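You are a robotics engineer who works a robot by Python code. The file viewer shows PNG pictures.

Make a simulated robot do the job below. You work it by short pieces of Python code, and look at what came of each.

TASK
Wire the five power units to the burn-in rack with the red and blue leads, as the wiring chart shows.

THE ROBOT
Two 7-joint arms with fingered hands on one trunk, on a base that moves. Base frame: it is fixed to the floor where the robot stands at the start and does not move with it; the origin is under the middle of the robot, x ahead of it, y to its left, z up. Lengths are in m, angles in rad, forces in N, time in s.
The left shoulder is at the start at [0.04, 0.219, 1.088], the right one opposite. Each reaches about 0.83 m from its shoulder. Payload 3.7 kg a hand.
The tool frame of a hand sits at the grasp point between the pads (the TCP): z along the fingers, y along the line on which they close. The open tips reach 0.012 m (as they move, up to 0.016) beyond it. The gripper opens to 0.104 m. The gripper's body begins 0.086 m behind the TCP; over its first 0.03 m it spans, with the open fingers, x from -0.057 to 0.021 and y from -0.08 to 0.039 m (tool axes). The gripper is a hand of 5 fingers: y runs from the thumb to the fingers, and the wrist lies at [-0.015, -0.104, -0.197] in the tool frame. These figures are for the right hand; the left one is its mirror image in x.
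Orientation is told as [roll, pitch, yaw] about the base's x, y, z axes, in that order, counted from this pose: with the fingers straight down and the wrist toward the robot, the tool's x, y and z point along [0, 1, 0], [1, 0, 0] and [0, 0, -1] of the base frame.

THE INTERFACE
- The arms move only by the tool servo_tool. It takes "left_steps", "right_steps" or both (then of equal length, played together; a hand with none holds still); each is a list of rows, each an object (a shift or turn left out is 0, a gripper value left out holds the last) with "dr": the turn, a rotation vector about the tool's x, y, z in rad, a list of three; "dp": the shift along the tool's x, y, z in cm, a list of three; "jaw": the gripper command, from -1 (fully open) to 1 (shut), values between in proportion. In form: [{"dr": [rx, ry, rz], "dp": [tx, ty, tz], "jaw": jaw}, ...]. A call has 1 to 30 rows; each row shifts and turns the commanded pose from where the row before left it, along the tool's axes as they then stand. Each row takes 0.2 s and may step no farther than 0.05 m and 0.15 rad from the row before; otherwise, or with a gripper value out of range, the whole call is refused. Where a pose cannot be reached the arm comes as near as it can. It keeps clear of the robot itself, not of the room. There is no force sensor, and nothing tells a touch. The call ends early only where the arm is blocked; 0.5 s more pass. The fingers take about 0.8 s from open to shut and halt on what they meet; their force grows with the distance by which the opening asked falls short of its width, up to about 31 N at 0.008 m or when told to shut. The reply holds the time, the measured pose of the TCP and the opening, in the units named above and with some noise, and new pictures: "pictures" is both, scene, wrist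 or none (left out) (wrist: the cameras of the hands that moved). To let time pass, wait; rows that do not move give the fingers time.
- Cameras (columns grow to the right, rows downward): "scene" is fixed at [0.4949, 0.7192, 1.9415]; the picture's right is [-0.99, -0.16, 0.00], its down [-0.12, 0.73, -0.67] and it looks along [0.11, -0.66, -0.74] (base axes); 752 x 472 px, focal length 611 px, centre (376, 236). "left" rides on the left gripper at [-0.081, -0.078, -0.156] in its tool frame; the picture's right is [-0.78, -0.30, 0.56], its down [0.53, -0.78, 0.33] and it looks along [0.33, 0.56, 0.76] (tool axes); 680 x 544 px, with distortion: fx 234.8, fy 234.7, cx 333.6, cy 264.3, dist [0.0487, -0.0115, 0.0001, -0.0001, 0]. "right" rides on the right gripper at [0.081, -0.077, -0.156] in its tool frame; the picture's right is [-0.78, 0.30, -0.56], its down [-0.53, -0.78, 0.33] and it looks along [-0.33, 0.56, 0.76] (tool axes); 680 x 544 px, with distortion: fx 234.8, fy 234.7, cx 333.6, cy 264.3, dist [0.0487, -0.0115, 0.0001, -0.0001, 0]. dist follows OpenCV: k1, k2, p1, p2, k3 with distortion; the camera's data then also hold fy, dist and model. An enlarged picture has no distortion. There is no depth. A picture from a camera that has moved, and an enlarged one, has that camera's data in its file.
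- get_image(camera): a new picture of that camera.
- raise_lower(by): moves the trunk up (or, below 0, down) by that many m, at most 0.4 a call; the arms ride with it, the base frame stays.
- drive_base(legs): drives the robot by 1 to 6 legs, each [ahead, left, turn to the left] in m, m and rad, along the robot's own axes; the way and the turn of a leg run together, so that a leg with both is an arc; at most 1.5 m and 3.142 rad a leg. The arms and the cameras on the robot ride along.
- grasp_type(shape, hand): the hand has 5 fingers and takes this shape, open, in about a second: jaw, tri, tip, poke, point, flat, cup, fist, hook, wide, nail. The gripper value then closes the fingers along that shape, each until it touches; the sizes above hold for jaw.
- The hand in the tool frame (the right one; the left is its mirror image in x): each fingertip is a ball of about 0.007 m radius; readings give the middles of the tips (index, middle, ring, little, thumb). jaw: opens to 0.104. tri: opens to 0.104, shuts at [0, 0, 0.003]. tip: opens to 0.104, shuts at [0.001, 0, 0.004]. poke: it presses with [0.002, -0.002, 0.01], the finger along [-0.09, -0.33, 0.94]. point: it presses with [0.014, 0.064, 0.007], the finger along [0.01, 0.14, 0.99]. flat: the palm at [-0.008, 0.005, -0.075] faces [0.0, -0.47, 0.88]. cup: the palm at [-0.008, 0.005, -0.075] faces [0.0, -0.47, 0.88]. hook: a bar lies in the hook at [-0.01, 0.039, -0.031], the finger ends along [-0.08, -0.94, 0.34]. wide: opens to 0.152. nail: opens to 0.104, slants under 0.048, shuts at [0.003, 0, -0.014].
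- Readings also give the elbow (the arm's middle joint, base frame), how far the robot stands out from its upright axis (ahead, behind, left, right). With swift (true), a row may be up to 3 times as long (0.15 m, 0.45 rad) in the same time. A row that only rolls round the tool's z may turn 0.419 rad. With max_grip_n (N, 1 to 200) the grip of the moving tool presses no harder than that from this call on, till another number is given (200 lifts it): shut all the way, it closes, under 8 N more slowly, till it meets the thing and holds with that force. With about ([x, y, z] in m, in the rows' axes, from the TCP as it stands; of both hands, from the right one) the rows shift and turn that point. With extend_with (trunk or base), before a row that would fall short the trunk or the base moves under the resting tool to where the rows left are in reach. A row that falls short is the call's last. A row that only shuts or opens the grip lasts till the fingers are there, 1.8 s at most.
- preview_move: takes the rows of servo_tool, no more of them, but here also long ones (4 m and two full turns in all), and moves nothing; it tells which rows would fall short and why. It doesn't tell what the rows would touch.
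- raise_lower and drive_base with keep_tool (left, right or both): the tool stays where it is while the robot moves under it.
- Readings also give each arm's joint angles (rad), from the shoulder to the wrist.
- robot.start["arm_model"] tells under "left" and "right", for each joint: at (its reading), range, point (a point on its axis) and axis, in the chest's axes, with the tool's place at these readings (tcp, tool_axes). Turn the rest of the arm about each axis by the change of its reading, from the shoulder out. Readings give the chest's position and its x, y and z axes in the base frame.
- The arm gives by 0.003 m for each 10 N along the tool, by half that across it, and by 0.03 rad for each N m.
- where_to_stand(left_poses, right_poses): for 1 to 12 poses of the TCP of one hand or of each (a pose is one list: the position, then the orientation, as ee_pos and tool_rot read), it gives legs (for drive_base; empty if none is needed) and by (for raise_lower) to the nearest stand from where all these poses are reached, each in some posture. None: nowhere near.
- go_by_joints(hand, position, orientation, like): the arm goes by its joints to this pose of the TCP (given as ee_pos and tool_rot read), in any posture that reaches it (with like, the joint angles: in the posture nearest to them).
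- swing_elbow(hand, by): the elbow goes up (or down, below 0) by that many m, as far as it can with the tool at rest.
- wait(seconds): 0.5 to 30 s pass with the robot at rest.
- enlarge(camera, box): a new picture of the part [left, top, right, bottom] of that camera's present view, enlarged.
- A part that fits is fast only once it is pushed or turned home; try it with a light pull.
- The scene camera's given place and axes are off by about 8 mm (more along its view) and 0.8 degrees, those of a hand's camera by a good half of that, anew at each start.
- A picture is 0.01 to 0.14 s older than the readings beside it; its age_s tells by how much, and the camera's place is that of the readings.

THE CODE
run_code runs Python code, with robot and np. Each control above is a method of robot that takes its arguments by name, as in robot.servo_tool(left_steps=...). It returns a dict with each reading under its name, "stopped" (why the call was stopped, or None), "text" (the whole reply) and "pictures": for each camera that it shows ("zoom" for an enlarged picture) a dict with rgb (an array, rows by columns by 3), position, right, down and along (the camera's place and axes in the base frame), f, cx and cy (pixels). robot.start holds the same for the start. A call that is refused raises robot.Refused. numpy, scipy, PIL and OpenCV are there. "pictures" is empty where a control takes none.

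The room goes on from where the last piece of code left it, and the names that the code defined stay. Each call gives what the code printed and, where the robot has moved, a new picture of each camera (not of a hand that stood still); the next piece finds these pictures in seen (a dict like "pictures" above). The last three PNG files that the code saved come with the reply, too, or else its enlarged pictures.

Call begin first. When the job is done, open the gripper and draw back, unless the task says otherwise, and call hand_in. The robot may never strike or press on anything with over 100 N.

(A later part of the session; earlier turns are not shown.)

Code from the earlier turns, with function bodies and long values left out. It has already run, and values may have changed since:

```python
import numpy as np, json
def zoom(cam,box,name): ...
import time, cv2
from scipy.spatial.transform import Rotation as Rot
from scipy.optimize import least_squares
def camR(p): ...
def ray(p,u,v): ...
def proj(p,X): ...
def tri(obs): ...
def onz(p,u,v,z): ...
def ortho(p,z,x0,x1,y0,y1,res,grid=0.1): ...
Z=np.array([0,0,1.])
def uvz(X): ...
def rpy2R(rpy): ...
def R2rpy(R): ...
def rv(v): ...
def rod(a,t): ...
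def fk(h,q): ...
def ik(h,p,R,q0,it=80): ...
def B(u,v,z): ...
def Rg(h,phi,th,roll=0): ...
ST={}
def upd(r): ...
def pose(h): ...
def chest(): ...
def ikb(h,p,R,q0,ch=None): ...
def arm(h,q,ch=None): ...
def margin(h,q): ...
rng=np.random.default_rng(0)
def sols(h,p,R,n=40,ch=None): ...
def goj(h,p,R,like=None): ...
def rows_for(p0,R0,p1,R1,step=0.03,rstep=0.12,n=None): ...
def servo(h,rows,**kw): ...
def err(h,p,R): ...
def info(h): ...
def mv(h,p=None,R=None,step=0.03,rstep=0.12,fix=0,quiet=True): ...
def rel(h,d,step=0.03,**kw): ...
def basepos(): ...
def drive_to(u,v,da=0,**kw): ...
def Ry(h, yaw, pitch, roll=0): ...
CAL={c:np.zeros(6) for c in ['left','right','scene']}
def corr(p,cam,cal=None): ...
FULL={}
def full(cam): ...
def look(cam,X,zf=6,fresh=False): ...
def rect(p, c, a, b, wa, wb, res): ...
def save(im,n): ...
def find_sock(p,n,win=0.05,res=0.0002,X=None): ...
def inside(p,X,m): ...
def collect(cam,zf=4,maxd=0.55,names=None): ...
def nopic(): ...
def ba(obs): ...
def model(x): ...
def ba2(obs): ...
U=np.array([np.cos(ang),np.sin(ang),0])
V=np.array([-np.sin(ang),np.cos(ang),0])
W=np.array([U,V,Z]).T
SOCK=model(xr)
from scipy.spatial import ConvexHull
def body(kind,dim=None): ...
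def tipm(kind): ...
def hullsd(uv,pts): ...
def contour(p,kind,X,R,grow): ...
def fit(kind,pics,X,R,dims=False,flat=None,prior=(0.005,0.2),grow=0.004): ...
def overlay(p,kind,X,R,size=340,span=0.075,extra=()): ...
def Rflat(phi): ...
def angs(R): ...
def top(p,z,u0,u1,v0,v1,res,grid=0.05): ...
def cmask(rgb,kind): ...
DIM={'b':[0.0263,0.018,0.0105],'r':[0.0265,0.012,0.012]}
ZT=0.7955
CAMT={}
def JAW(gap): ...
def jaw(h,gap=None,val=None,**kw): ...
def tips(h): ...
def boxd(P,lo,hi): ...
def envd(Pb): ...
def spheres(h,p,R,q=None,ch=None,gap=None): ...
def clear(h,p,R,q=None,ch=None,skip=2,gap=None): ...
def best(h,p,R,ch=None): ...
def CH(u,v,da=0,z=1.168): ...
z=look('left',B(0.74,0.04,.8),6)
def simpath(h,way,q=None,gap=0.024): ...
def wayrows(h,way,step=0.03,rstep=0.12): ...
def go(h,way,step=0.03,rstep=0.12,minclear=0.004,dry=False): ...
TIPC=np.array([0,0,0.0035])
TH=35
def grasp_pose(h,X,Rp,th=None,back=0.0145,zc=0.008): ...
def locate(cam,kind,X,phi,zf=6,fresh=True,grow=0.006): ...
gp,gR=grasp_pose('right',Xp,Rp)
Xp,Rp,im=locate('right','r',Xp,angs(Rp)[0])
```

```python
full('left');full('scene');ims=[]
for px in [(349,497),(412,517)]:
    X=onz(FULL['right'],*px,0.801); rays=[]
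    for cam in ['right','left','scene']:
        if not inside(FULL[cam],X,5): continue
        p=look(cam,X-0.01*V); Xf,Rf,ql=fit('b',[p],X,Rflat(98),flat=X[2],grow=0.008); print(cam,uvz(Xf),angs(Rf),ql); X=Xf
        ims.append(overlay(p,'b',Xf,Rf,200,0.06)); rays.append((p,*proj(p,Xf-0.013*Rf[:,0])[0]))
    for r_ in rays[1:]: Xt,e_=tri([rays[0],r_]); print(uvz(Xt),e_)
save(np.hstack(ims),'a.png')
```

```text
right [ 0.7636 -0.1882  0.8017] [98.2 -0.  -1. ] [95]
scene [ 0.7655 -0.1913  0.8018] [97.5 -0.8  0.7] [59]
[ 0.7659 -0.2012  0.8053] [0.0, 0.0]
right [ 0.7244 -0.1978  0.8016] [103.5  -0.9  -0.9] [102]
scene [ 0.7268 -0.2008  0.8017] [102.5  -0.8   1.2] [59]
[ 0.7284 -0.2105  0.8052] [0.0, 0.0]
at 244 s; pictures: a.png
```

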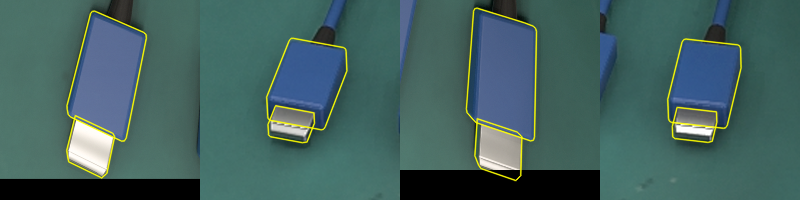

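```python
ZT=0.7996; DIM={'b':[0.026,0.018,0.0103],'r':[0.0262,0.012,0.012]}
Xp,Rp,im=locate('right','r',Xp,angs(Rp)[0])
gp,gR=grasp_pose('right',Xp,Rp)
mv('right',gp+0.012*Z,gR,step=0.01,fix=1)
Xp,Rp,im=locate('right','r',Xp,angs(Rp)[0])
gp,gR=grasp_pose('right',Xp,Rp)
mv('right',gp,gR,step=0.004,quiet=False)
Xp2,Rp2,im2=locate('right','r',Xp,angs(Rp)[0])
def tool(h,X,R=None):
    p0,R0=pose(h); return R0.T@(X-p0)
print(tool('right',Xp2-0.0145*Rp2[:,0]),tips('right')[[0,4]])
save(np.hstack([im,im2]),'a.png')
```

```text
located [ 0.8409 -0.2818  0.8055] [11.8  0.4 -0. ] [36]
located [ 0.8405 -0.2828  0.8053] [12.   0.7 -0. ] [61]
err [-0.0007 -0.0001 -0.003 ] [ 0.0039 -0.002  -0.0027]
right uvz [ 0.825  -0.2862  0.8135] q [ 0.27  0.46 -0.15  1.67 -0.17 -1.3   1.75] m 0.70 elb [ 0.4  -0.26  0.9 ] gap 0.023
located [ 0.8414 -0.2808  0.8051] [12.5  1.3 -0. ] [67]
[-0.0028 -0.0018  0.0087] [[-0.0006  0.0191  0.0045]
 [ 0.0009 -0.0205  0.0029]]
at 247 s; pictures: scene, right, a.png
```

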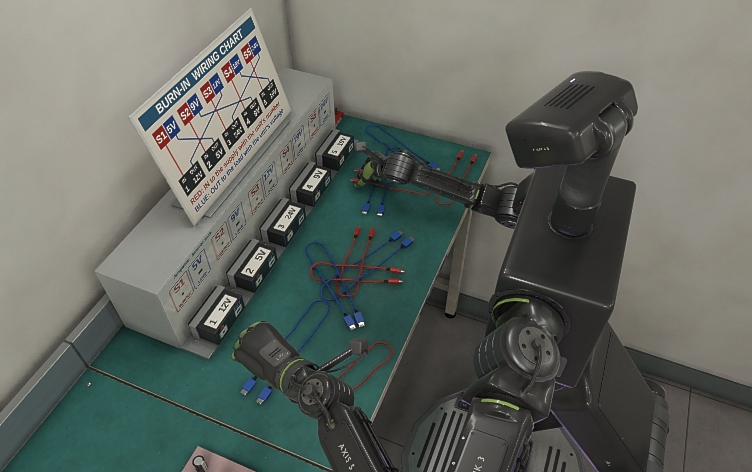

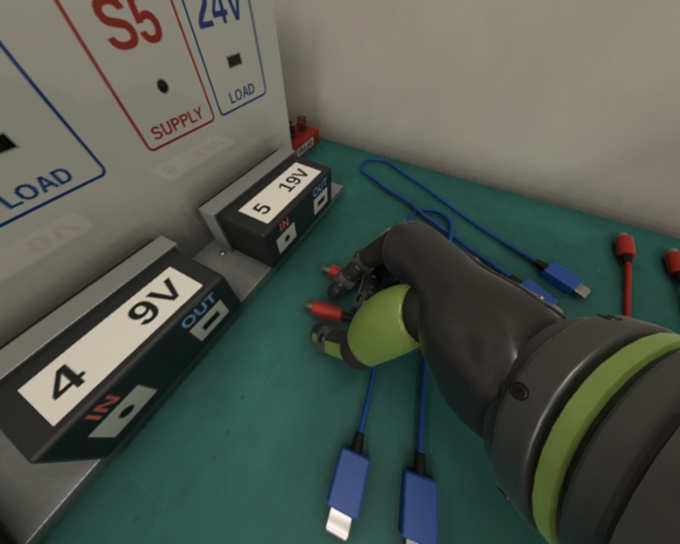

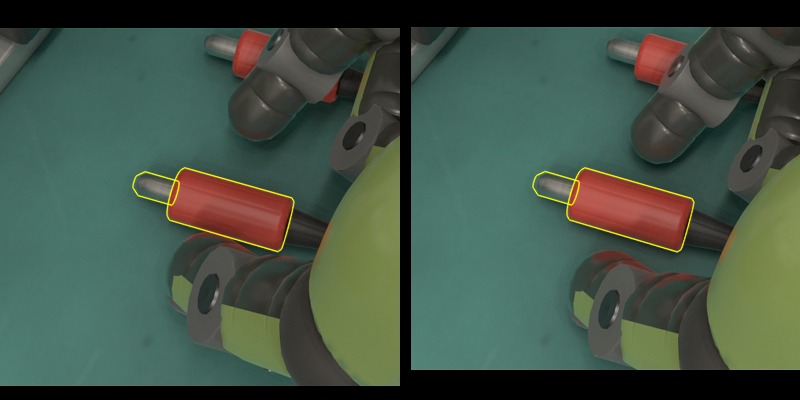

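```python
def toolpic(h,p):
    # the same picture, posed in the tool frame of its own hand
    q={k:v for k,v in p.items() if k!='raw'}; q['position']=CAMT[h][0]; q['right'],q['down'],q['along']=CAMT[h][1].T; return q
for k in range(3):
    p=look('right',Xp,6,fresh=True); Xf,Rf,ql=fit('r',[p],Xp2,Rp2,flat=ZT+.006,grow=0.004)
    print(uvz(pose('right')[0]),proj(FULL['right'],Xf)[0],uvz(Xf),tips('right')[[0,4]].ravel(),ST['right_joint angles'])
    if k<2: rel('right',[0,0,-0.0015])
nopic()
```

```text
[ 0.825  -0.2862  0.8135] [312.3666 306.773 ] [ 0.8414 -0.2808  0.8051] [-0.0006  0.0191  0.0045  0.0009 -0.0205  0.0029] [0.267, 0.456, -0.148, 1.67, -0.166, -1.304, 1.754]
[ 0.8251 -0.2861  0.8134] [312.489  306.6888] [ 0.8415 -0.2808  0.8051] [-0.0006  0.0191  0.0045  0.0009 -0.0205  0.0029] [0.267, 0.454, -0.148, 1.67, -0.168, -1.302, 1.754]
[ 0.8247 -0.2842  0.8107] [312.464  305.8707] [ 0.8381 -0.2806  0.8053] [ 0.      0.0177  0.0035  0.0015 -0.0181  0.0028] [0.264, 0.454, -0.147, 1.672, -0.168, -1.299, 1.758]
at 248 s; pictures: scene, a.png
```

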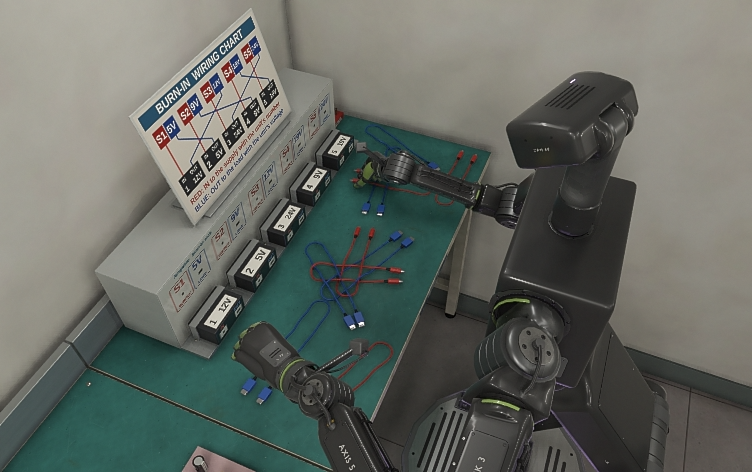

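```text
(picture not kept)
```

```python
def occluded_by_hand(cam,X):
    if cam=='scene': return False
    u,v=proj(FULL[cam],X)[0]
    if cam=='left': u=680-u
    return cv2.pointPolygonTest(np.array([[335,280],[390,215],[440,218],[570,305],[690,315],[690,560],[520,560],[470,430],[410,365],[350,378],[312,345]],np.float32),(float(u),float(v)),False)>=0
def register(cam,near,nmax=4,zf=6,skip=(),verbose=False):
    p=full(cam); cand=[]
    for n,X in SOCK.items():
        d=X-p['position']; dn=d/np.linalg.norm(d)
        if n in skip or not inside(p,X,12) or dn@U<0.14 or dn@p['along']<0.5 or occluded_by_hand(cam,X): continue
        cand.append((np.linalg.norm(X-near),n))
    cand.sort(); zs=[]; obs=[]
    for _,n in cand[:nmax+4]:
        z=next((z for z in zs if inside(z,SOCK[n],50)),None)
        if z is None:
            if len(obs)>=nmax: continue
            z=look(cam,SOCK[n],zf); zs.append(z)
        uv=find_sock(z,n,win=0.036)
        if uv is not None: obs.append((n,z,uv))
    R=camR(p); D=[R.T@ray(z,*uv)[1] for n,z,uv in obs]
    def res(d,sep=False):
        o=[np.cross(rv(d[3:]).T@(R.T@(SOCK[n]-p['position'])-d[:3]),D[i])/0.00008 for i,(n,_,_) in enumerate(obs)]
        if sep: return np.array([np.linalg.norm(x)*0.08 for x in o])
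        o=[x/np.sqrt(np.sqrt(1+x@x/4)) for x in o]
        return np.concatenate(o+[d[:3]/0.0012,d[3:]/(0.002 if cam!='scene' else 0.0001)])
    d=least_squares(res,np.zeros(6),x_scale=0.001).x
    if verbose or len(obs)<2: print(cam,'reg',[o[0] for o in obs],np.round(res(d,True),2),np.round(W.T@R@d[:3]*1000,1),np.round(d[3:]*1000,1))
    REG[cam]=d; FULL[cam]=corr(p,cam,CAL[cam]+d); return FULL[cam]
REG={}
def lookr(cam,X,zf=6): return corr(look(cam,X,zf),cam,CAL[cam]+REG[cam])
def tcp_seen(h):
    p=FULL[h]; R=camR(p)@CAMT[h][1].T; return p['position']-R@CAMT[h][0],R
def rep():
    p=register('right',SOCK['I5'],verbose=True); p0,R0=pose('right'); raw=corr(p,'right')
    print('   seen',uvz(tcp_seen('right')[0]),'read',uvz(p0),'cam in tool',R0.T@(raw['position']-p0))
rep()
rel('right',[0,0,0.015],step=0.005); rep()
for d in [(0,0,-.001),(0,0,-.001),(0,0,-.001),(0,.001,0),(0,.001,0),(0.001,0,0),(0.001,0,0)]:
    rel('right',d); print(d); rep()
nopic()
```

```text
right reg ['I5', 'O5', 'O4', 'S5'] [0.01 0.02 0.01 0.03] [ 2.3 -1.6  0.7] [ 0.6 -1.2  1.4]
   seen [ 0.8255 -0.285   0.8125] read [ 0.8247 -0.2842  0.8107] cam in tool [ 0.0803 -0.0816 -0.1602]
right reg ['I5', 'O5', 'O4', 'S5'] [0.02 0.01 0.01 0.01] [ 0.6 -0.  -0.5] [-0.6 -0.2  0.9]
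   seen [ 0.8264 -0.2858  0.8231] read [ 0.8264 -0.2862  0.8229] cam in tool [ 0.081  -0.0806 -0.1592]
(0, 0, -0.001)
right reg ['I5', 'O5', 'O4', 'S5'] [0.03 0.02 0.02 0.02] [-0.3 -0.1 -0.4] [-0.2 -1.   0. ]
   seen [ 0.8262 -0.2857  0.8226] read [ 0.8252 -0.2854  0.8222] cam in tool [ 0.0827 -0.0797 -0.1583]
(0, 0, -0.001)
right reg ['I5', 'O5', 'O4', 'S5'] [0.01 0.04 0.02 0.03] [ 0.  -1.2  0.1] [ 0.1 -1.4  0.5]
   seen [ 0.8262 -0.2856  0.8213] read [ 0.8255 -0.2848  0.8205] cam in tool [ 0.0819 -0.0806 -0.1586]
(0, 0, -0.001)
right reg ['I5', 'O5', 'O4', 'S5'] [0.01 0.01 0.01 0.  ] [-0.1 -0.3  0.7] [0.3 0.3 0.4]
   seen [ 0.8261 -0.2859  0.8199] read [ 0.8255 -0.2862  0.8195] cam in tool [ 0.0816 -0.0805 -0.1578]
(0, 0.001, 0)
right reg ['I5', 'O5', 'O4', 'S5'] [0.01 0.02 0.01 0.02] [ 0.  -0.6 -1.4] [-0.4 -0.3 -0.3]
   seen [ 0.8265 -0.2842  0.82  ] read [ 0.8259 -0.2843  0.8199] cam in tool [ 0.0824 -0.0806 -0.1593]
(0, 0.001, 0)
right reg ['I5', 'O5', 'O4', 'S5'] [0.03 0.02 0.03 0.04] [ 1.3 -1.  -0.2] [-0.5 -0.9  1.4]
   seen [ 0.8265 -0.2833  0.8201] read [ 0.8261 -0.2839  0.8184] cam in tool [ 0.0814 -0.082  -0.1604]
(0.001, 0, 0)
right reg ['I5', 'O5', 'O4', 'S5'] [0.02 0.04 0.01 0.02] [-0.  -1.9 -0.5] [ 0.5 -0.6 -0.4]
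   seen [ 0.8279 -0.2838  0.8204] read [ 0.8269 -0.2842  0.821 ] cam in tool [ 0.082  -0.0824 -0.1576]
(0.001, 0, 0)
right reg ['I5', 'O5', 'O4', 'S5'] [0.01 0.03 0.04 0.04] [-0.2 -1.3 -0.2] [ 0.3 -1.2 -0.1]
   seen [ 0.8286 -0.2833  0.8193] read [ 0.828  -0.2832  0.8198] cam in tool [ 0.0819 -0.0812 -0.1575]
at 254 s; pictures: scene, right, a.png
```

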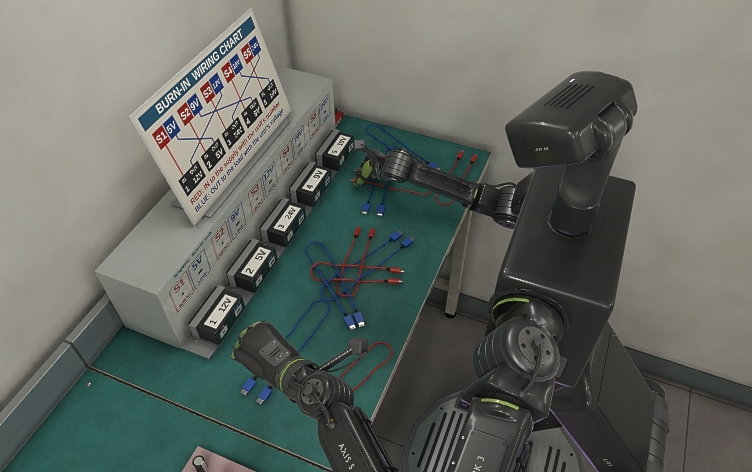

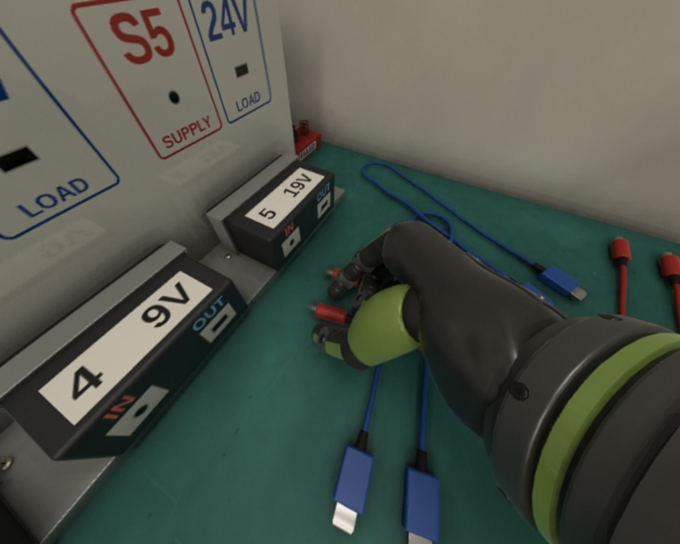

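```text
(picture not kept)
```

```python
CAMT['right']=(np.array([0.0817,-0.0810,-0.1587]),CAMT['right'][1])
def other(h): return 'left' if h=='right' else 'right'
def handhand(h,p,R,q,poses):
    P,r=spheres(h,p,R,q,gap=0.01); m=9
    for (p2,R2,q2) in poses:
        P2,r2=spheres(other(h),p2,R2,q2); m=min(m,(np.linalg.norm(P[:,None]-P2[None],axis=2)-r[:,None]-r2[None]).min())
    return m
def obs_pose(h,X,avoid,n=500,dist=0.36,az=17,el=10):
    sg=1 if h=='left' else -1; q0=np.array(ST[h+'_joint angles']); out=[]
    for i in range(n*6):
        d=rng.uniform(.26,.5); a=np.radians(rng.uniform(10,32)); e=np.radians(rng.uniform(-2,30))
        cp=X+d*(np.cos(e)*(sg*V*np.cos(a)-U*np.sin(a))+np.sin(e)*Z)
        px,py=rng.uniform(390,560),rng.uniform(130,420)
        if h=='right': px=667-px
        dc=np.array([(px-333.6)/235,(py-264.3)/235,1]); dc/=np.linalg.norm(dc); dt=CAMT[h][1]@dc
        Ra=Rot.align_vectors([(X-cp)/d],[dt])[0].as_matrix(); R=rv((X-cp)/d*rng.uniform(-np.pi,np.pi))@Ra
        p=cp-R@CAMT[h][0]
        if np.linalg.norm(Rot.from_matrix(R.T@Ry(h,-50*sg,45)).as_rotvec())>1.4: continue
        P,r=spheres(h,p,R,gap=0.01); dd=envd(P)-r[:,None]
        if dd[:,0].min()<0.05 or dd[:,1].min()<0.05 or dd[:,2].min()<0.085 or dd[:,3:].min()<0.05: continue
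        if handhand(h,p,R,None,avoid)<0.05: continue
        cost=abs(d-dist)*6+abs(np.degrees(a)-az)/10+abs(np.degrees(e)-el)/12+np.hypot(dc[0],dc[1])
        out.append((cost,p,R))
    out.sort(key=lambda o:o[0]); res_=[]
    for cost,p,R in out[:60]:
        q,e=ikb(h,p,R,q0)
        if e>1e-3 or margin(h,q)<0.15 or q[3]<0.5 or clear(h,p,R,q,skip=14)[0]<0.04 or handhand(h,p,R,q,avoid)<0.05: continue
        res_.append((cost+0.15*np.abs(q-q0).sum(),p,R,q))
    res_.sort(key=lambda o:o[0]); return res_
def insR(h,th=None): return Rg(h,0,TH if th is None else th)
def avoid_for(h,n):
    out=[(*pose(h),np.array(ST[h+'_joint angles']))]
    for du,dz in[(-.018,.004),(-.08,.04)]:
        p=SOCK[n]+du*U+dz*Z; out.append((p,insR(h),best(h,p,insR(h))[1]))
    return out
jaw('left',0.012)
t0=time.time(); c_=obs_pose('left',SOCK['I4']-0.02*U,avoid_for('right','I4')); print(len(c_),time.time()-t0)
for cost,p,R,q in c_[:3]: print(round(cost,2),uvz(p),uvz(p+R@CAMT['left'][0]),np.round(q,2),simpath('left',[(p,R)])[:3])
```

```text
52 4.225156545639038
2.43 [0.8491 0.1121 0.9325] [0.721  0.2412 0.9419] [ 1.08  0.59 -1.25  1.38 -0.79  0.54  1.18] ((0.082, 2, 'unit'), np.float64(0.22), np.float64(0.0002))
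2.56 [0.782  0.053  0.9836] [0.7292 0.2122 0.9126] [ 0.98  0.3  -1.12  0.9  -0.21  1.32  0.73] ((0.06, 12, 'unit'), np.float64(0.03), np.float64(0.0619))
2.6 [0.803  0.1295 0.902 ] [0.697  0.2704 0.9477] [ 1.08  0.6  -1.56  1.15  0.21  0.82  1.3 ] ((0.062, 12, 'table'), np.float64(0.23), np.float64(0.0002))
at 255 s; pictures: scene, left
```

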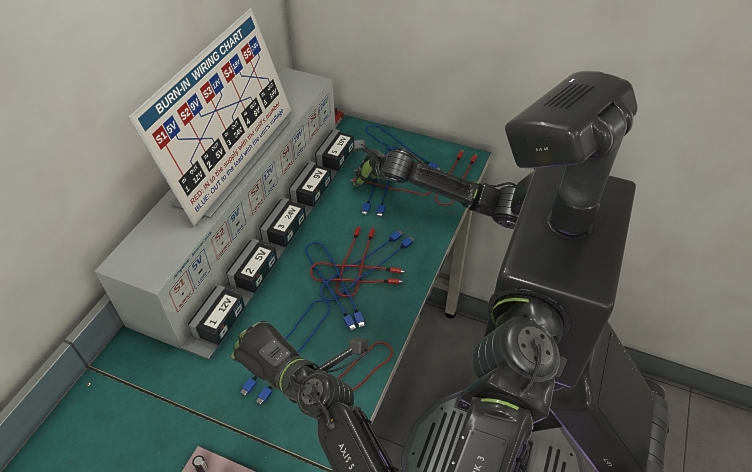

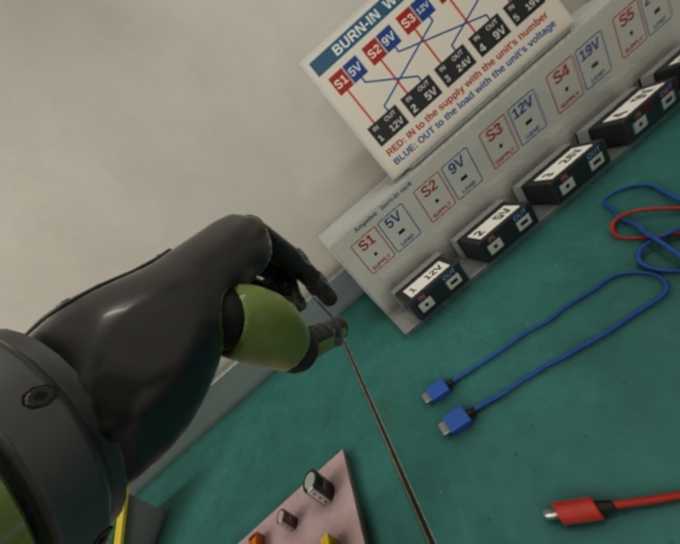

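```python
_,p,R,q=c_[0]; go('left',[(p,R)])
register('left',SOCK['I4'],verbose=True); register('right',SOCK['I5'],verbose=True)
pl=lookr('left',Xp-0.01*U); pr=lookr('right',Xp-0.01*U)
Xf,Rf,ql,d=fit('r',[pl,pr],Xp,Rp,dims=True); print(uvz(Xf),angs(Rf),ql,d)
Xb=B(0.766,-0.1882,0.805); pl2=lookr('left',Xb); pr2=lookr('right',Xb)
Xb,Rb,ql,d=fit('b',[pl2,pr2],Xb,Rflat(98),dims=True); print(uvz(Xb),angs(Rb),ql,d)
save(np.hstack([overlay(pl,'r',Xf,Rf,400,0.12),overlay(pr,'r',Xf,Rf,400,.06),overlay(pl2,'b',Xb,Rb,400,.06)]),'a.png')
```

```text
left uvz [0.8516 0.1103 0.9329] q [ 1.03  0.58 -1.19  1.38 -0.86  0.56  1.21] m 0.98 elb [0.53 0.48 1.04] gap 0.0135
left reg ['I4', 'O4', 'O3', 'S4', 'L4', 'I5', 'S5'] [0.02 0.05 0.03 0.03 0.02 0.01 0.03] [ 1.3  0.  -0.1] [ 0.3 -0.5  0.3]
right reg ['I5', 'O5', 'O4', 'S5'] [0.03 0.02 0.03 0.02] [ 0.7 -0.7 -0.8] [-0.8 -0.6  1.3]
[ 0.8405 -0.2822  0.8061] [10.9 -1.6 -0. ] [34, 59] [0.0265 0.0118 0.012 ]
[ 0.7641 -0.189   0.8046] [98.3 -1.  -0.3] [47, 83] [0.0259 0.0179 0.0098]
at 258 s; pictures: scene, left, a.png
```

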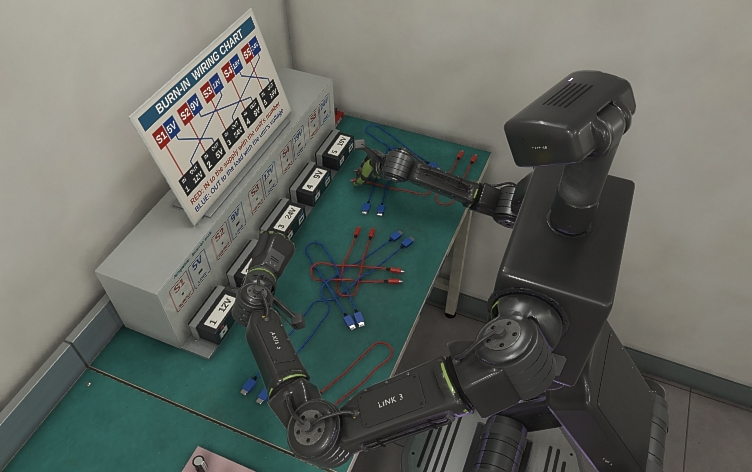

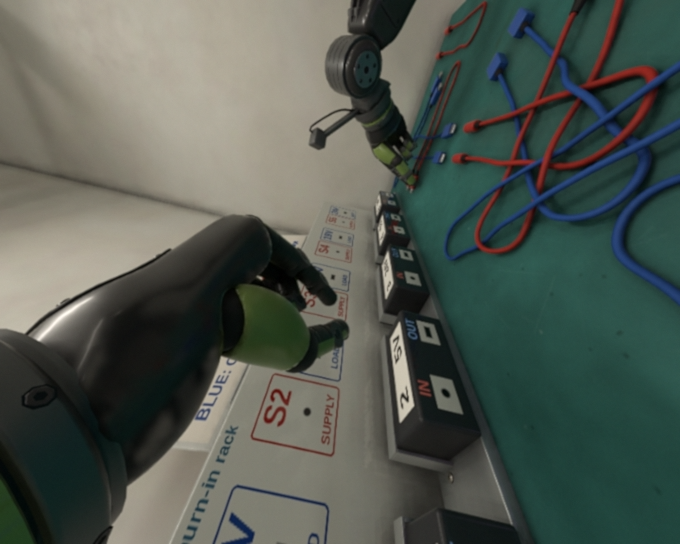

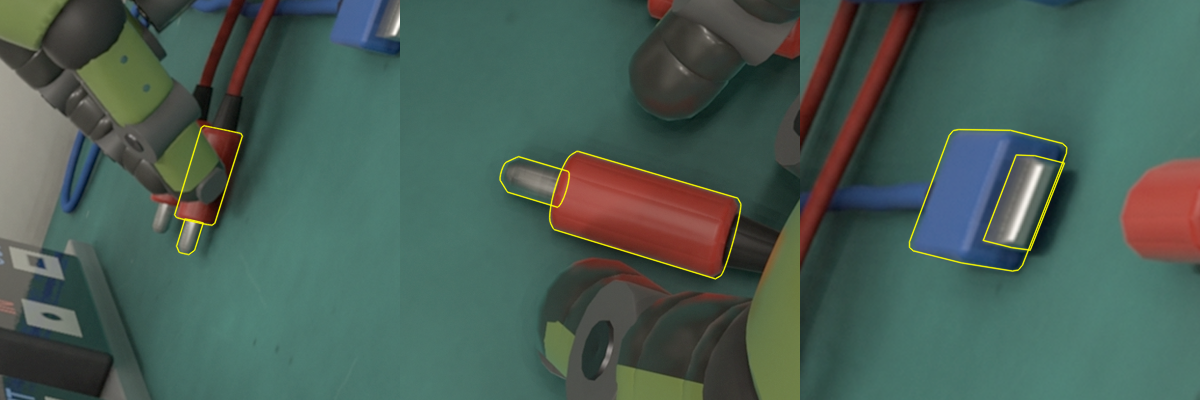

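```python
DIM={'b':[0.026,0.018,0.010],'r':[0.0263,0.0119,0.012]}
def upright(p,X,w=0.1,hh=0.07,size=500):
    d=X-p['position']; d/=np.linalg.norm(d); a=np.cross(d,Z)
    if abs(d[2])>0.8: a=np.cross(d,U); a=a if a@V<0 else -a
    a/=np.linalg.norm(a); b=np.cross(d,a); res=w/size
    im=rect(p,X,a,b,w,hh,res); im=(255*(im/255.)**0.7).astype(np.uint8)
    def to(P): 
        P=np.atleast_2d(P); r=P-p['position']; r=r*(((X-p['position'])@d)/(r@d))[:,None]+p['position']-X
        return np.stack([r@a/res+(im.shape[1]-1)/2,r@b/res+(im.shape[0]-1)/2],1)
    return im,to
def mark(im,to,P,col=(0,255,255)):
    for uv in to(P): cv2.drawMarker(im,(int(round(uv[0])),int(round(uv[1]))),col,cv2.MARKER_CROSS,7,1)
def outline(im,to,kind,X,R):
    for m in(body(kind),tipm(kind)):
        uv=to(X+m@R.T); cv2.polylines(im,[(uv[ConvexHull(uv).vertices]*16).astype(np.int32)],True,(255,255,0),1,cv2.LINE_AA,4)
Xp,Rp=Xf,Rflat(11.3)
gp,gR=grasp_pose('right',Xp,Rp,zc=0.011)
ps,Rs=tcp_seen('right'); rel('right',uvz(gp-ps),step=0.003)
register('right',SOCK['I5']); ps,Rs=tcp_seen('right'); print(uvz(ps),uvz(gp))
pl=lookr('left',Xp-0.02*U); im,to=upright(pl,Xp-0.025*U+0.01*Z,0.11,0.07,800)
tc=ps+tips('right')[[0,4]]@Rs.T; mark(im,to,tc); mark(im,to,np.c_[tc[:,:2],[ZT,ZT]],(255,0,255)); save(im,'a.png')
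```

```text
[ 0.825  -0.284   0.8127] [ 0.8243 -0.2855  0.8135]
at 259 s; pictures: scene, right, a.png
```

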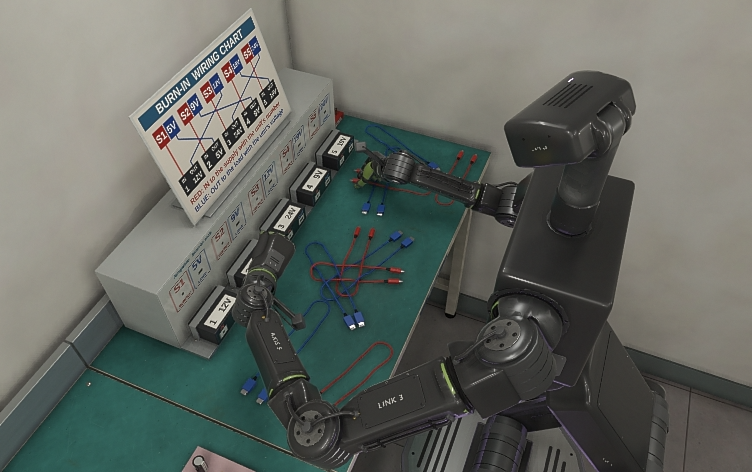

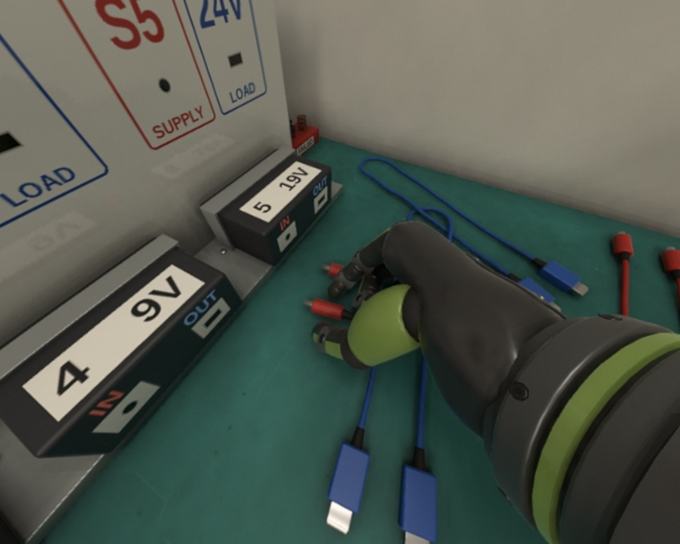

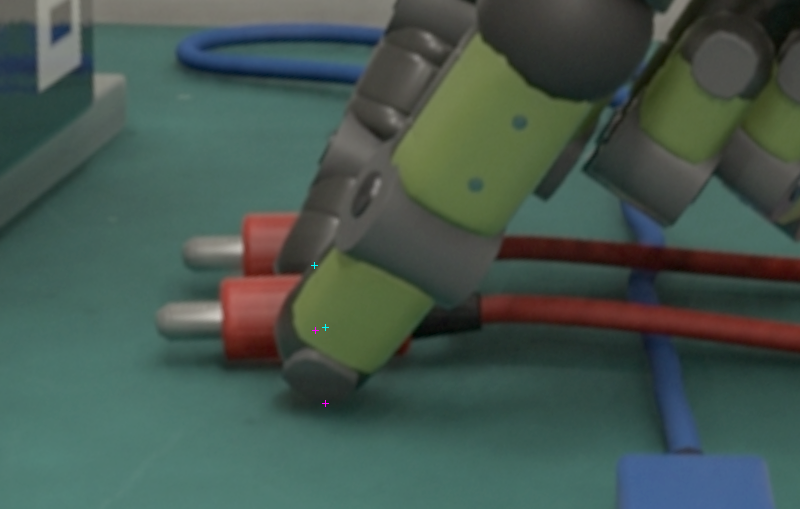

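```python
rel('right',[0,0,0.0005])
jaw('right',val=1.0,max_grip_n=8); print(ST['right_finger_gap'],tips('right')[[0,4]])
r=servo('right',[{'jaw':1.0}]*2,max_grip_n=200); print(ST['right_finger_gap'],tips('right')[[0,4]])
rel('right',[0,0,0.03],step=0.006); print(ST['right_finger_gap'],tips('right')[[0,4]])
register('right',SOCK['I5'],verbose=True)
X0=Xp+0.03*Z; pl=lookr('left',X0-0.02*U); pr=lookr('right',X0-0.01*U)
Xf,Rf,ql=fit('r',[pl,pr],X0,Rp); print(uvz(Xf),angs(Rf),ql)
ps,Rs=tcp_seen('right'); print('in tool',Rs.T@(Xf-ps),Rs.T@(Xf-0.0145*Rf[:,0]-ps))
im,to=upright(pl,Xf-0.025*U,0.11,0.07,630); outline(im,to,'r',Xf,Rf)
save(np.hstack([im[:400],overlay(pr,'r',Xf,Rf,400,.06)]),'a.png')
```

```text
0.0018 [[ 0.0025  0.0026  0.0027]
 [ 0.0009 -0.0089  0.0022]]
0.0018 [[ 0.0025  0.0026  0.0027]
 [ 0.0009 -0.009   0.0022]]
0.0003 [[ 0.0027  0.0017  0.0027]
 [ 0.0001 -0.0082  0.0013]]
right reg ['I5', 'O5', 'O4', 'S5'] [0.02 0.05 0.04 0.05] [ 0.4 -0.6  0.3] [-0.4 -1.8  1.2]
[ 0.8405 -0.2822  0.8361] [11.3  0.   0. ] [0, 0]
in tool [0.0088 0.0012 0.0154] [-0.0031  0.0009  0.0071]
at 264 s; pictures: scene, right, a.png
```

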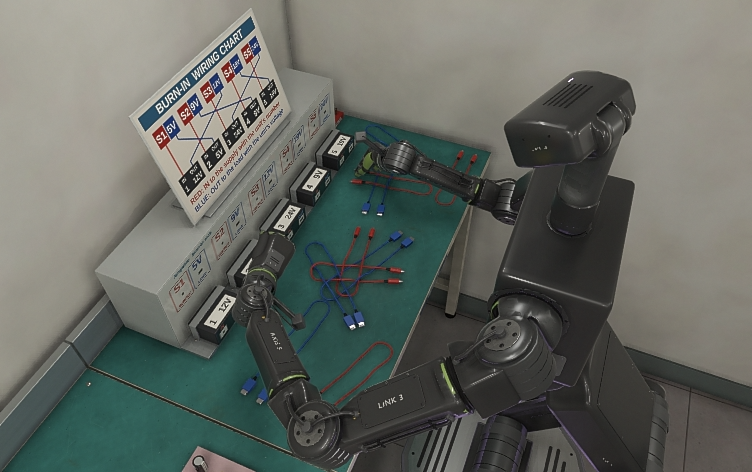

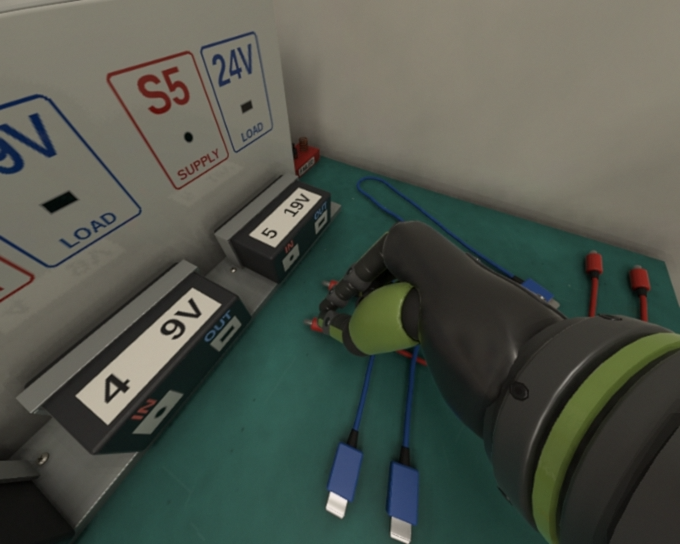

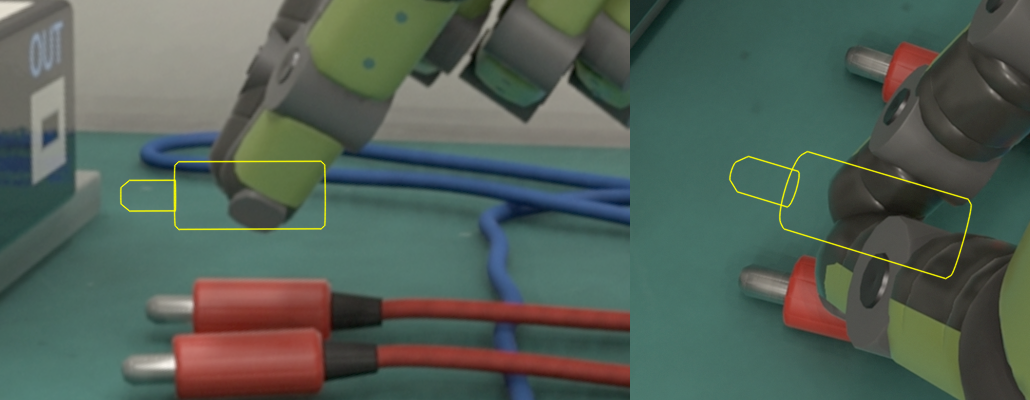

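```python
jaw('right',0.024)
register('right',SOCK['I5']); pr=lookr('right',Xp-0.01*U); pl=lookr('left',Xp-0.02*U)
Xp,Rp,ql=fit('r',[pl,pr],Xp,Rp,flat=ZT+.006); print(uvz(Xp),angs(Rp),ql)
gp,gR=grasp_pose('right',Xp,Rp,zc=0.009)
ps,Rs=tcp_seen('right'); rel('right',uvz(gp-ps),step=0.005)
ims=[]
def snap(X):
    register('right',SOCK['I5']); ps,Rs=tcp_seen('right'); print(uvz(ps),ST['right_finger_gap'],tips('right')[[0,4]].ravel())
    a,_=upright(lookr('left',X),X,0.06,0.06,280); b,_=upright(lookr('right',X),X,0.06,0.06,280); return np.vstack([a,b])
Xc=Xp-0.0145*Rp[:,0]+0.004*Z
ims.append(snap(Xc))
for g in [0.015,0.011,0.007]:
    jaw('right',g); ims.append(snap(Xc))
save(np.hstack(ims),'a.png')
```

```text
[ 0.8399 -0.2783  0.806 ] [14.9 -1.2  0. ] [44, 34]
[ 0.8249 -0.2815  0.8126] 0.0217 [-0.0003  0.0186  0.0042  0.0007 -0.0204  0.0036]
[ 0.8248 -0.2822  0.8128] 0.014 [ 0.0025  0.0057  0.0011  0.0025 -0.0057  0.0002]
[ 0.8244 -0.2815  0.8126] 0.0124 [ 0.0006  0.009   0.0027  0.0001 -0.009   0.0021]
[ 0.8243 -0.2817  0.8129] 0.0081 [ 0.002   0.0095  0.0034  0.001  -0.0092  0.0033]
at 272 s; pictures: scene, right, a.png
```

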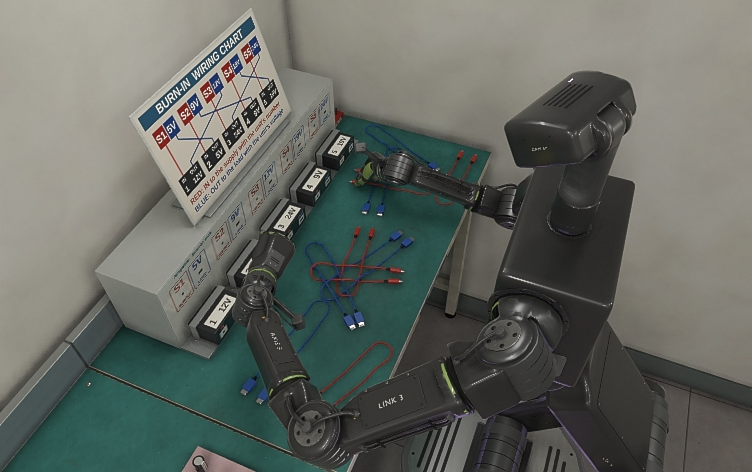

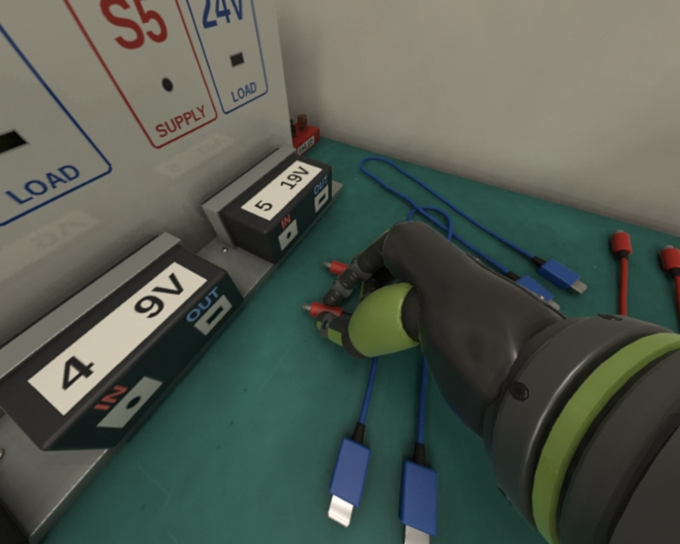

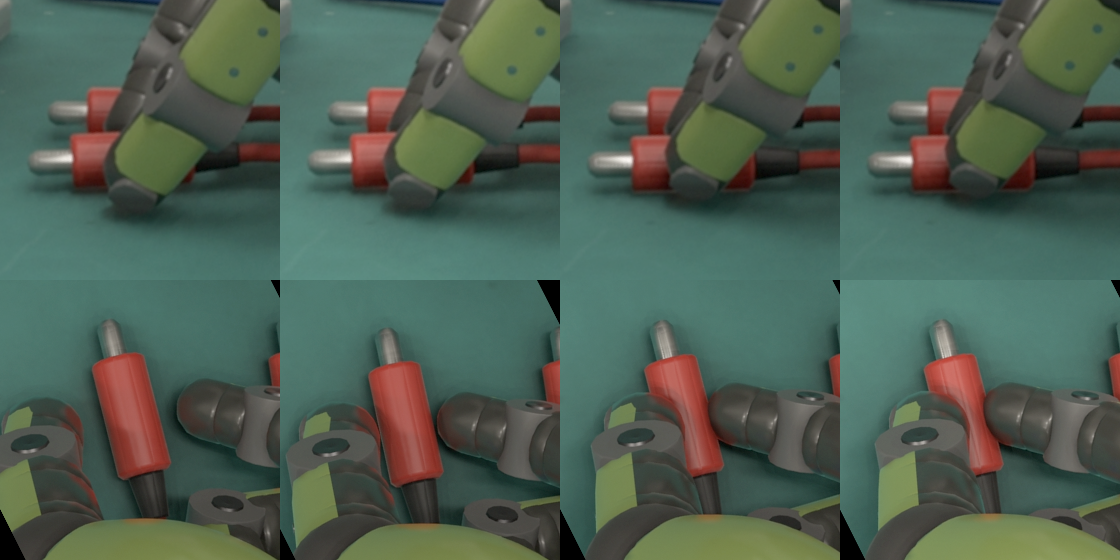

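```python
ims=[]
rel('right',[0,0,0.008],step=0.004); ims.append(snap(Xc+0.005*Z))
rel('right',[0,0,0.015],step=0.005); ims.append(snap(Xc+0.02*Z))
save(np.hstack(ims),'a.png')
```

```text
[ 0.8246 -0.2816  0.8194] 0.0073 [ 0.0022  0.007   0.0027  0.0016 -0.0082  0.0014]
[ 0.8245 -0.2818  0.835 ] 0.0077 [ 0.0005  0.01    0.0045 -0.0001 -0.0106  0.0032]
at 274 s; pictures: scene, right, a.png
```

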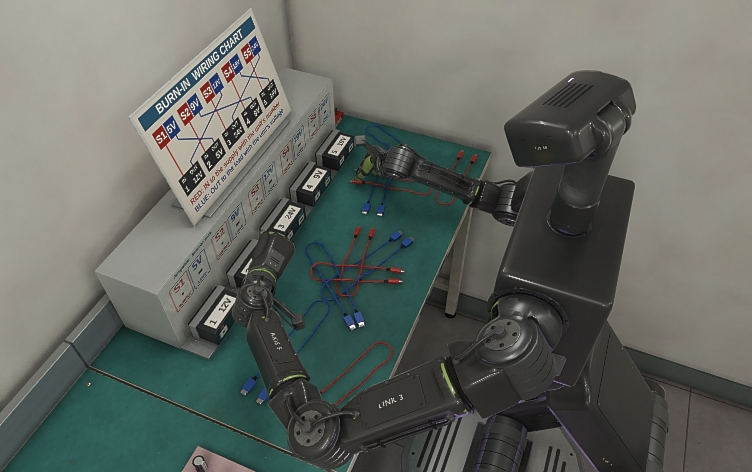

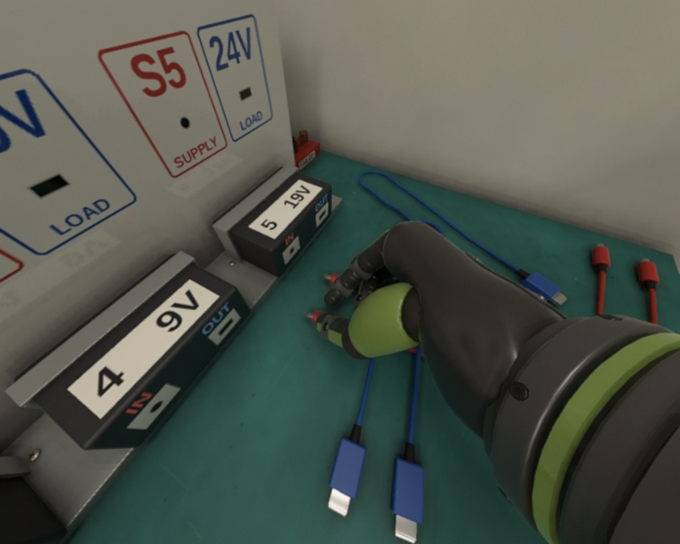

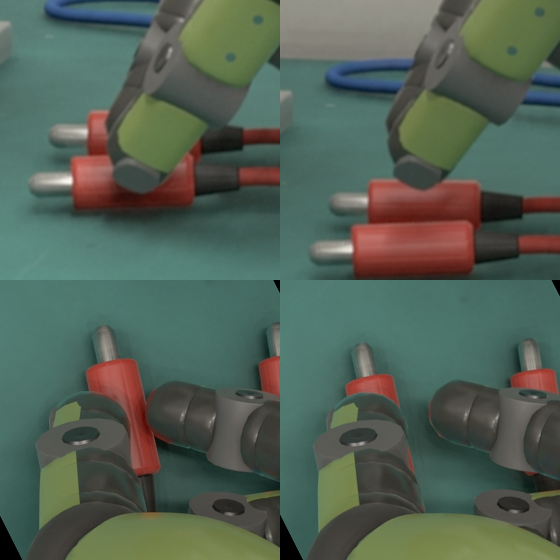

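```python
def shape(h,s): return upd(robot.grasp_type(shape=s,hand=h))
rel('right',[-0.02,0,0.05])
def handview(w=0.12):
    p0,R0=pose('right'); X=p0-0.015*R0[:,2]; im,to=upright(lookr('left',X,5),X,w,w*.75,520)
    mark(im,to,p0+tips('right')@R0.T); mark(im,to,p0,(255,0,255)); return im
ims=[]
go('right',[(B(0.79,-0.16,0.92),Rg('right',10,0))])
jaw('right',0.012); ims.append(handview()); print(tips('right'))
shape('right','nail'); jaw('right',0.012); ims.append(handview()); print(tips('right'))
go('right',[(B(0.75,-0.16,0.92),Rg('right',88,0))])
ims.append(handview())
shape('right','tip'); jaw('right',0.012); ims.append(handview())
save(np.vstack([np.hstack(ims[:2]),np.hstack([ims[3],ims[2]])]),'a.png')
```

```text
right uvz [ 0.7907 -0.1585  0.9213] q [ 0.7  -0.18  0.01  1.58 -0.91 -2.02  0.98] m -0.02 elb [ 0.52 -0.06  0.94] gap 0.0077
[[ 0.0007  0.0128  0.0043]
 [-0.0081 -0.0035 -0.0467]
 [-0.0257 -0.0072 -0.0553]
 [-0.0359 -0.0075 -0.0621]
 [-0.0002 -0.0137  0.0031]]
[[ 0.0029  0.0111 -0.0136]
 [-0.008  -0.0038 -0.0466]
 [-0.024  -0.0069 -0.0557]
 [-0.0359 -0.0075 -0.0621]
 [ 0.0031 -0.0135 -0.0161]]
right uvz [ 0.7495 -0.1606  0.9207] q [ 0.43  0.27  0.    2.07  0.24 -1.83  0.16] m 0.17 elb [ 0.45 -0.2   0.9 ] gap 0.0117
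at 288 s; pictures: scene, right, a.png
```

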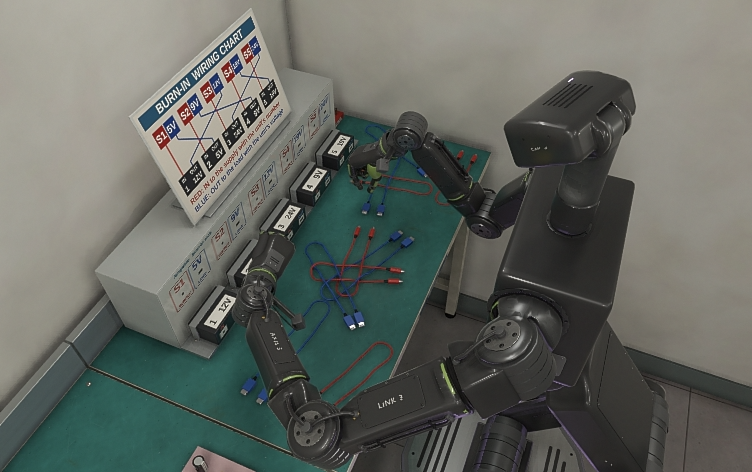

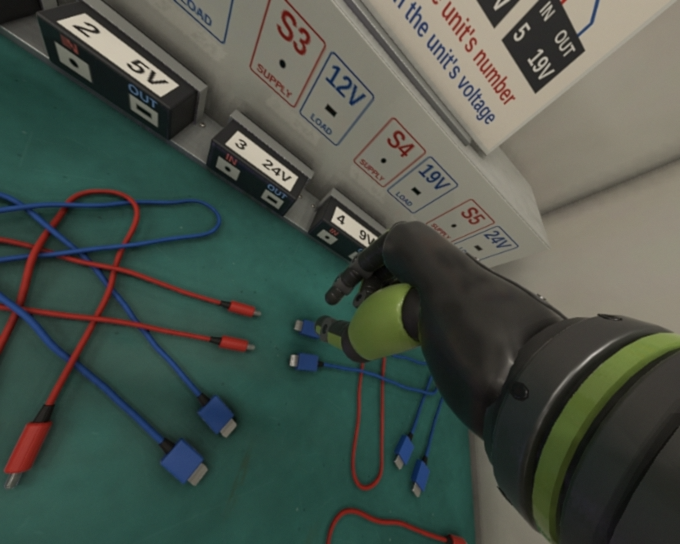

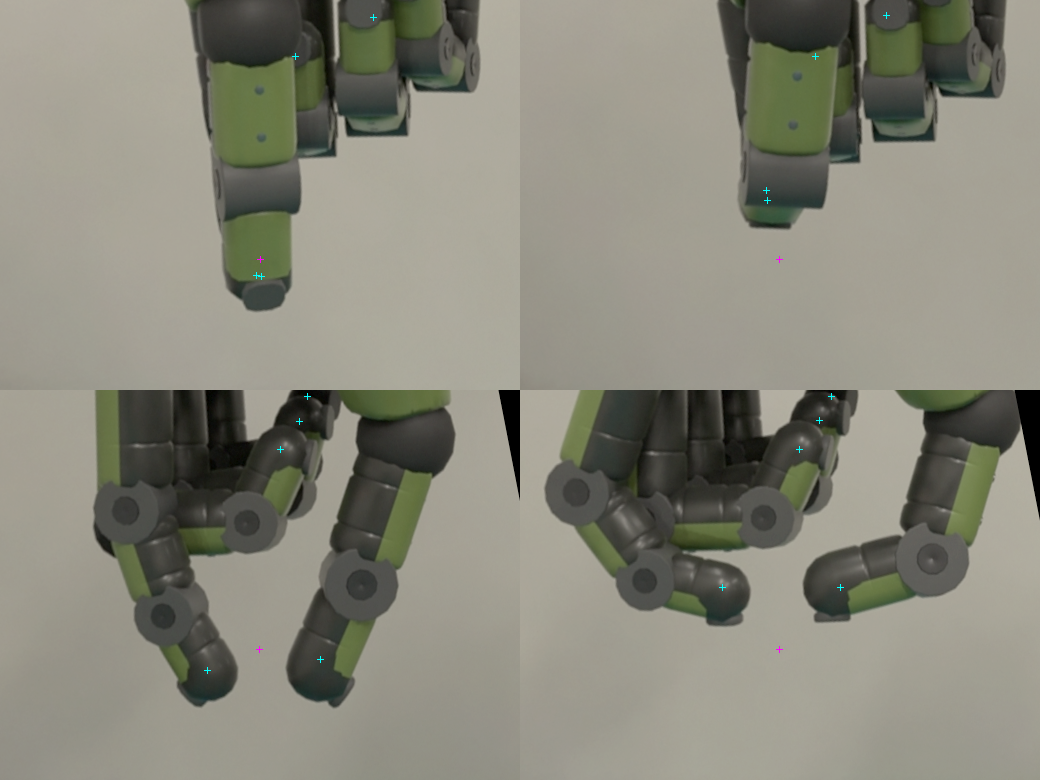

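```python
TH=18; TIPC={'right':np.array([0.003,-0.0008,-0.0148]),'left':np.array([-0.003,-0.0008,-0.0148])}
HS=np.array([[0.003,.02,-.015,.007],[0.003,-.02,-.015,.007],[0.001,-.036,-.022,.009],[0.003,-.04,-.055,.014],[0.003,.032,-.018,.008],[0.006,.046,-.037,.010],[-.009,.02,-.031,.008],[-.027,.02,-.036,.008],[-.044,.02,-.046,.008],[-.017,0,-.085,.040],[-.015,-.04,-.115,.042],[-.015,-.075,-.16,.045],[-.015,-.104,-.197,.058],[.087,-.091,-.172,.028]])
def grasp_pose(h,X,Rp,th=None,back=0.0145,zc=0.008):
    a=angs(Rp)[0]; R=Rg(h,a,TH if th is None else th); c_=X-back*Rflat(a)[:,0]; c_[2]=ZT+zc
    return c_-R@TIPC[h],R
shape('right','nail'); jaw('right',0.023)
Xp,Rp,im=locate('right','r',Xp,14)
gp,gR=grasp_pose('right',Xp,Rp)
go('right',[(gp+0.07*Z-0.02*U,gR),(gp+0.015*Z,gR)])
register('right',SOCK['I5'],verbose=True); pr=lookr('right',Xp-0.01*U); pl=lookr('left',Xp-0.02*U)
Xp,Rp,ql=fit('r',[pl,pr],Xp,Rp,flat=ZT+.006); print(uvz(Xp),angs(Rp),ql)
gp,gR=grasp_pose('right',Xp,Rp,zc=0.008)
ps,Rs=tcp_seen('right'); rel('right',uvz(gp-ps),step=0.004); print(uvz(gp))
ims=[]; Xc=Xp-0.0145*Rp[:,0]+0.004*Z
def snap(X,w=0.08):
    register('right',SOCK['I5']); ps,Rs=tcp_seen('right'); print(uvz(ps),ST['right_finger_gap'],tips('right')[[0,4]].ravel())
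    a,_=upright(lookr('left',X),X,w,w*.8,360); b,_=upright(lookr('right',X),X,w,w*.8,360); return np.vstack([a,b])
ims.append(snap(Xc))
jaw('right',val=1.0,max_grip_n=5); ims.append(snap(Xc))
rel('right',[0,0,0.024],step=0.006); ims.append(snap(Xc+0.02*Z))
save(np.hstack(ims),'a.png')
```

```text
located [ 0.8407 -0.2812  0.8056] [15.1 -0.   0. ] [4]
right uvz [ 0.829  -0.2858  0.806 ] q [ 0.43  0.2   0.07  1.53 -0.34 -1.47  1.26] m 0.54 elb [ 0.45 -0.18  0.89] gap 0.0228
right reg ['I5', 'O5', 'O4', 'I4'] [0.04 0.03 0.02 0.01] [-0.2 -1.1  0. ] [ 0.8  0.1 -0.8]
[ 0.84   -0.2786  0.8062] [13.  -1.7 -0. ] [39, 42]
[ 0.8277 -0.2823  0.7926]
[ 0.8268 -0.2819  0.7931] 0.0228 [ 0.002   0.0181 -0.0139  0.0017 -0.0194 -0.0152]
[ 0.8268 -0.2816  0.793 ] 0.0069 [ 0.0029  0.0098 -0.0141  0.0029 -0.0124 -0.0147]
[ 0.8276 -0.2818  0.8174] 0.0072 [ 0.0029  0.0098 -0.0141  0.0029 -0.0124 -0.0147]
at 299 s; pictures: scene, right, a.png
```

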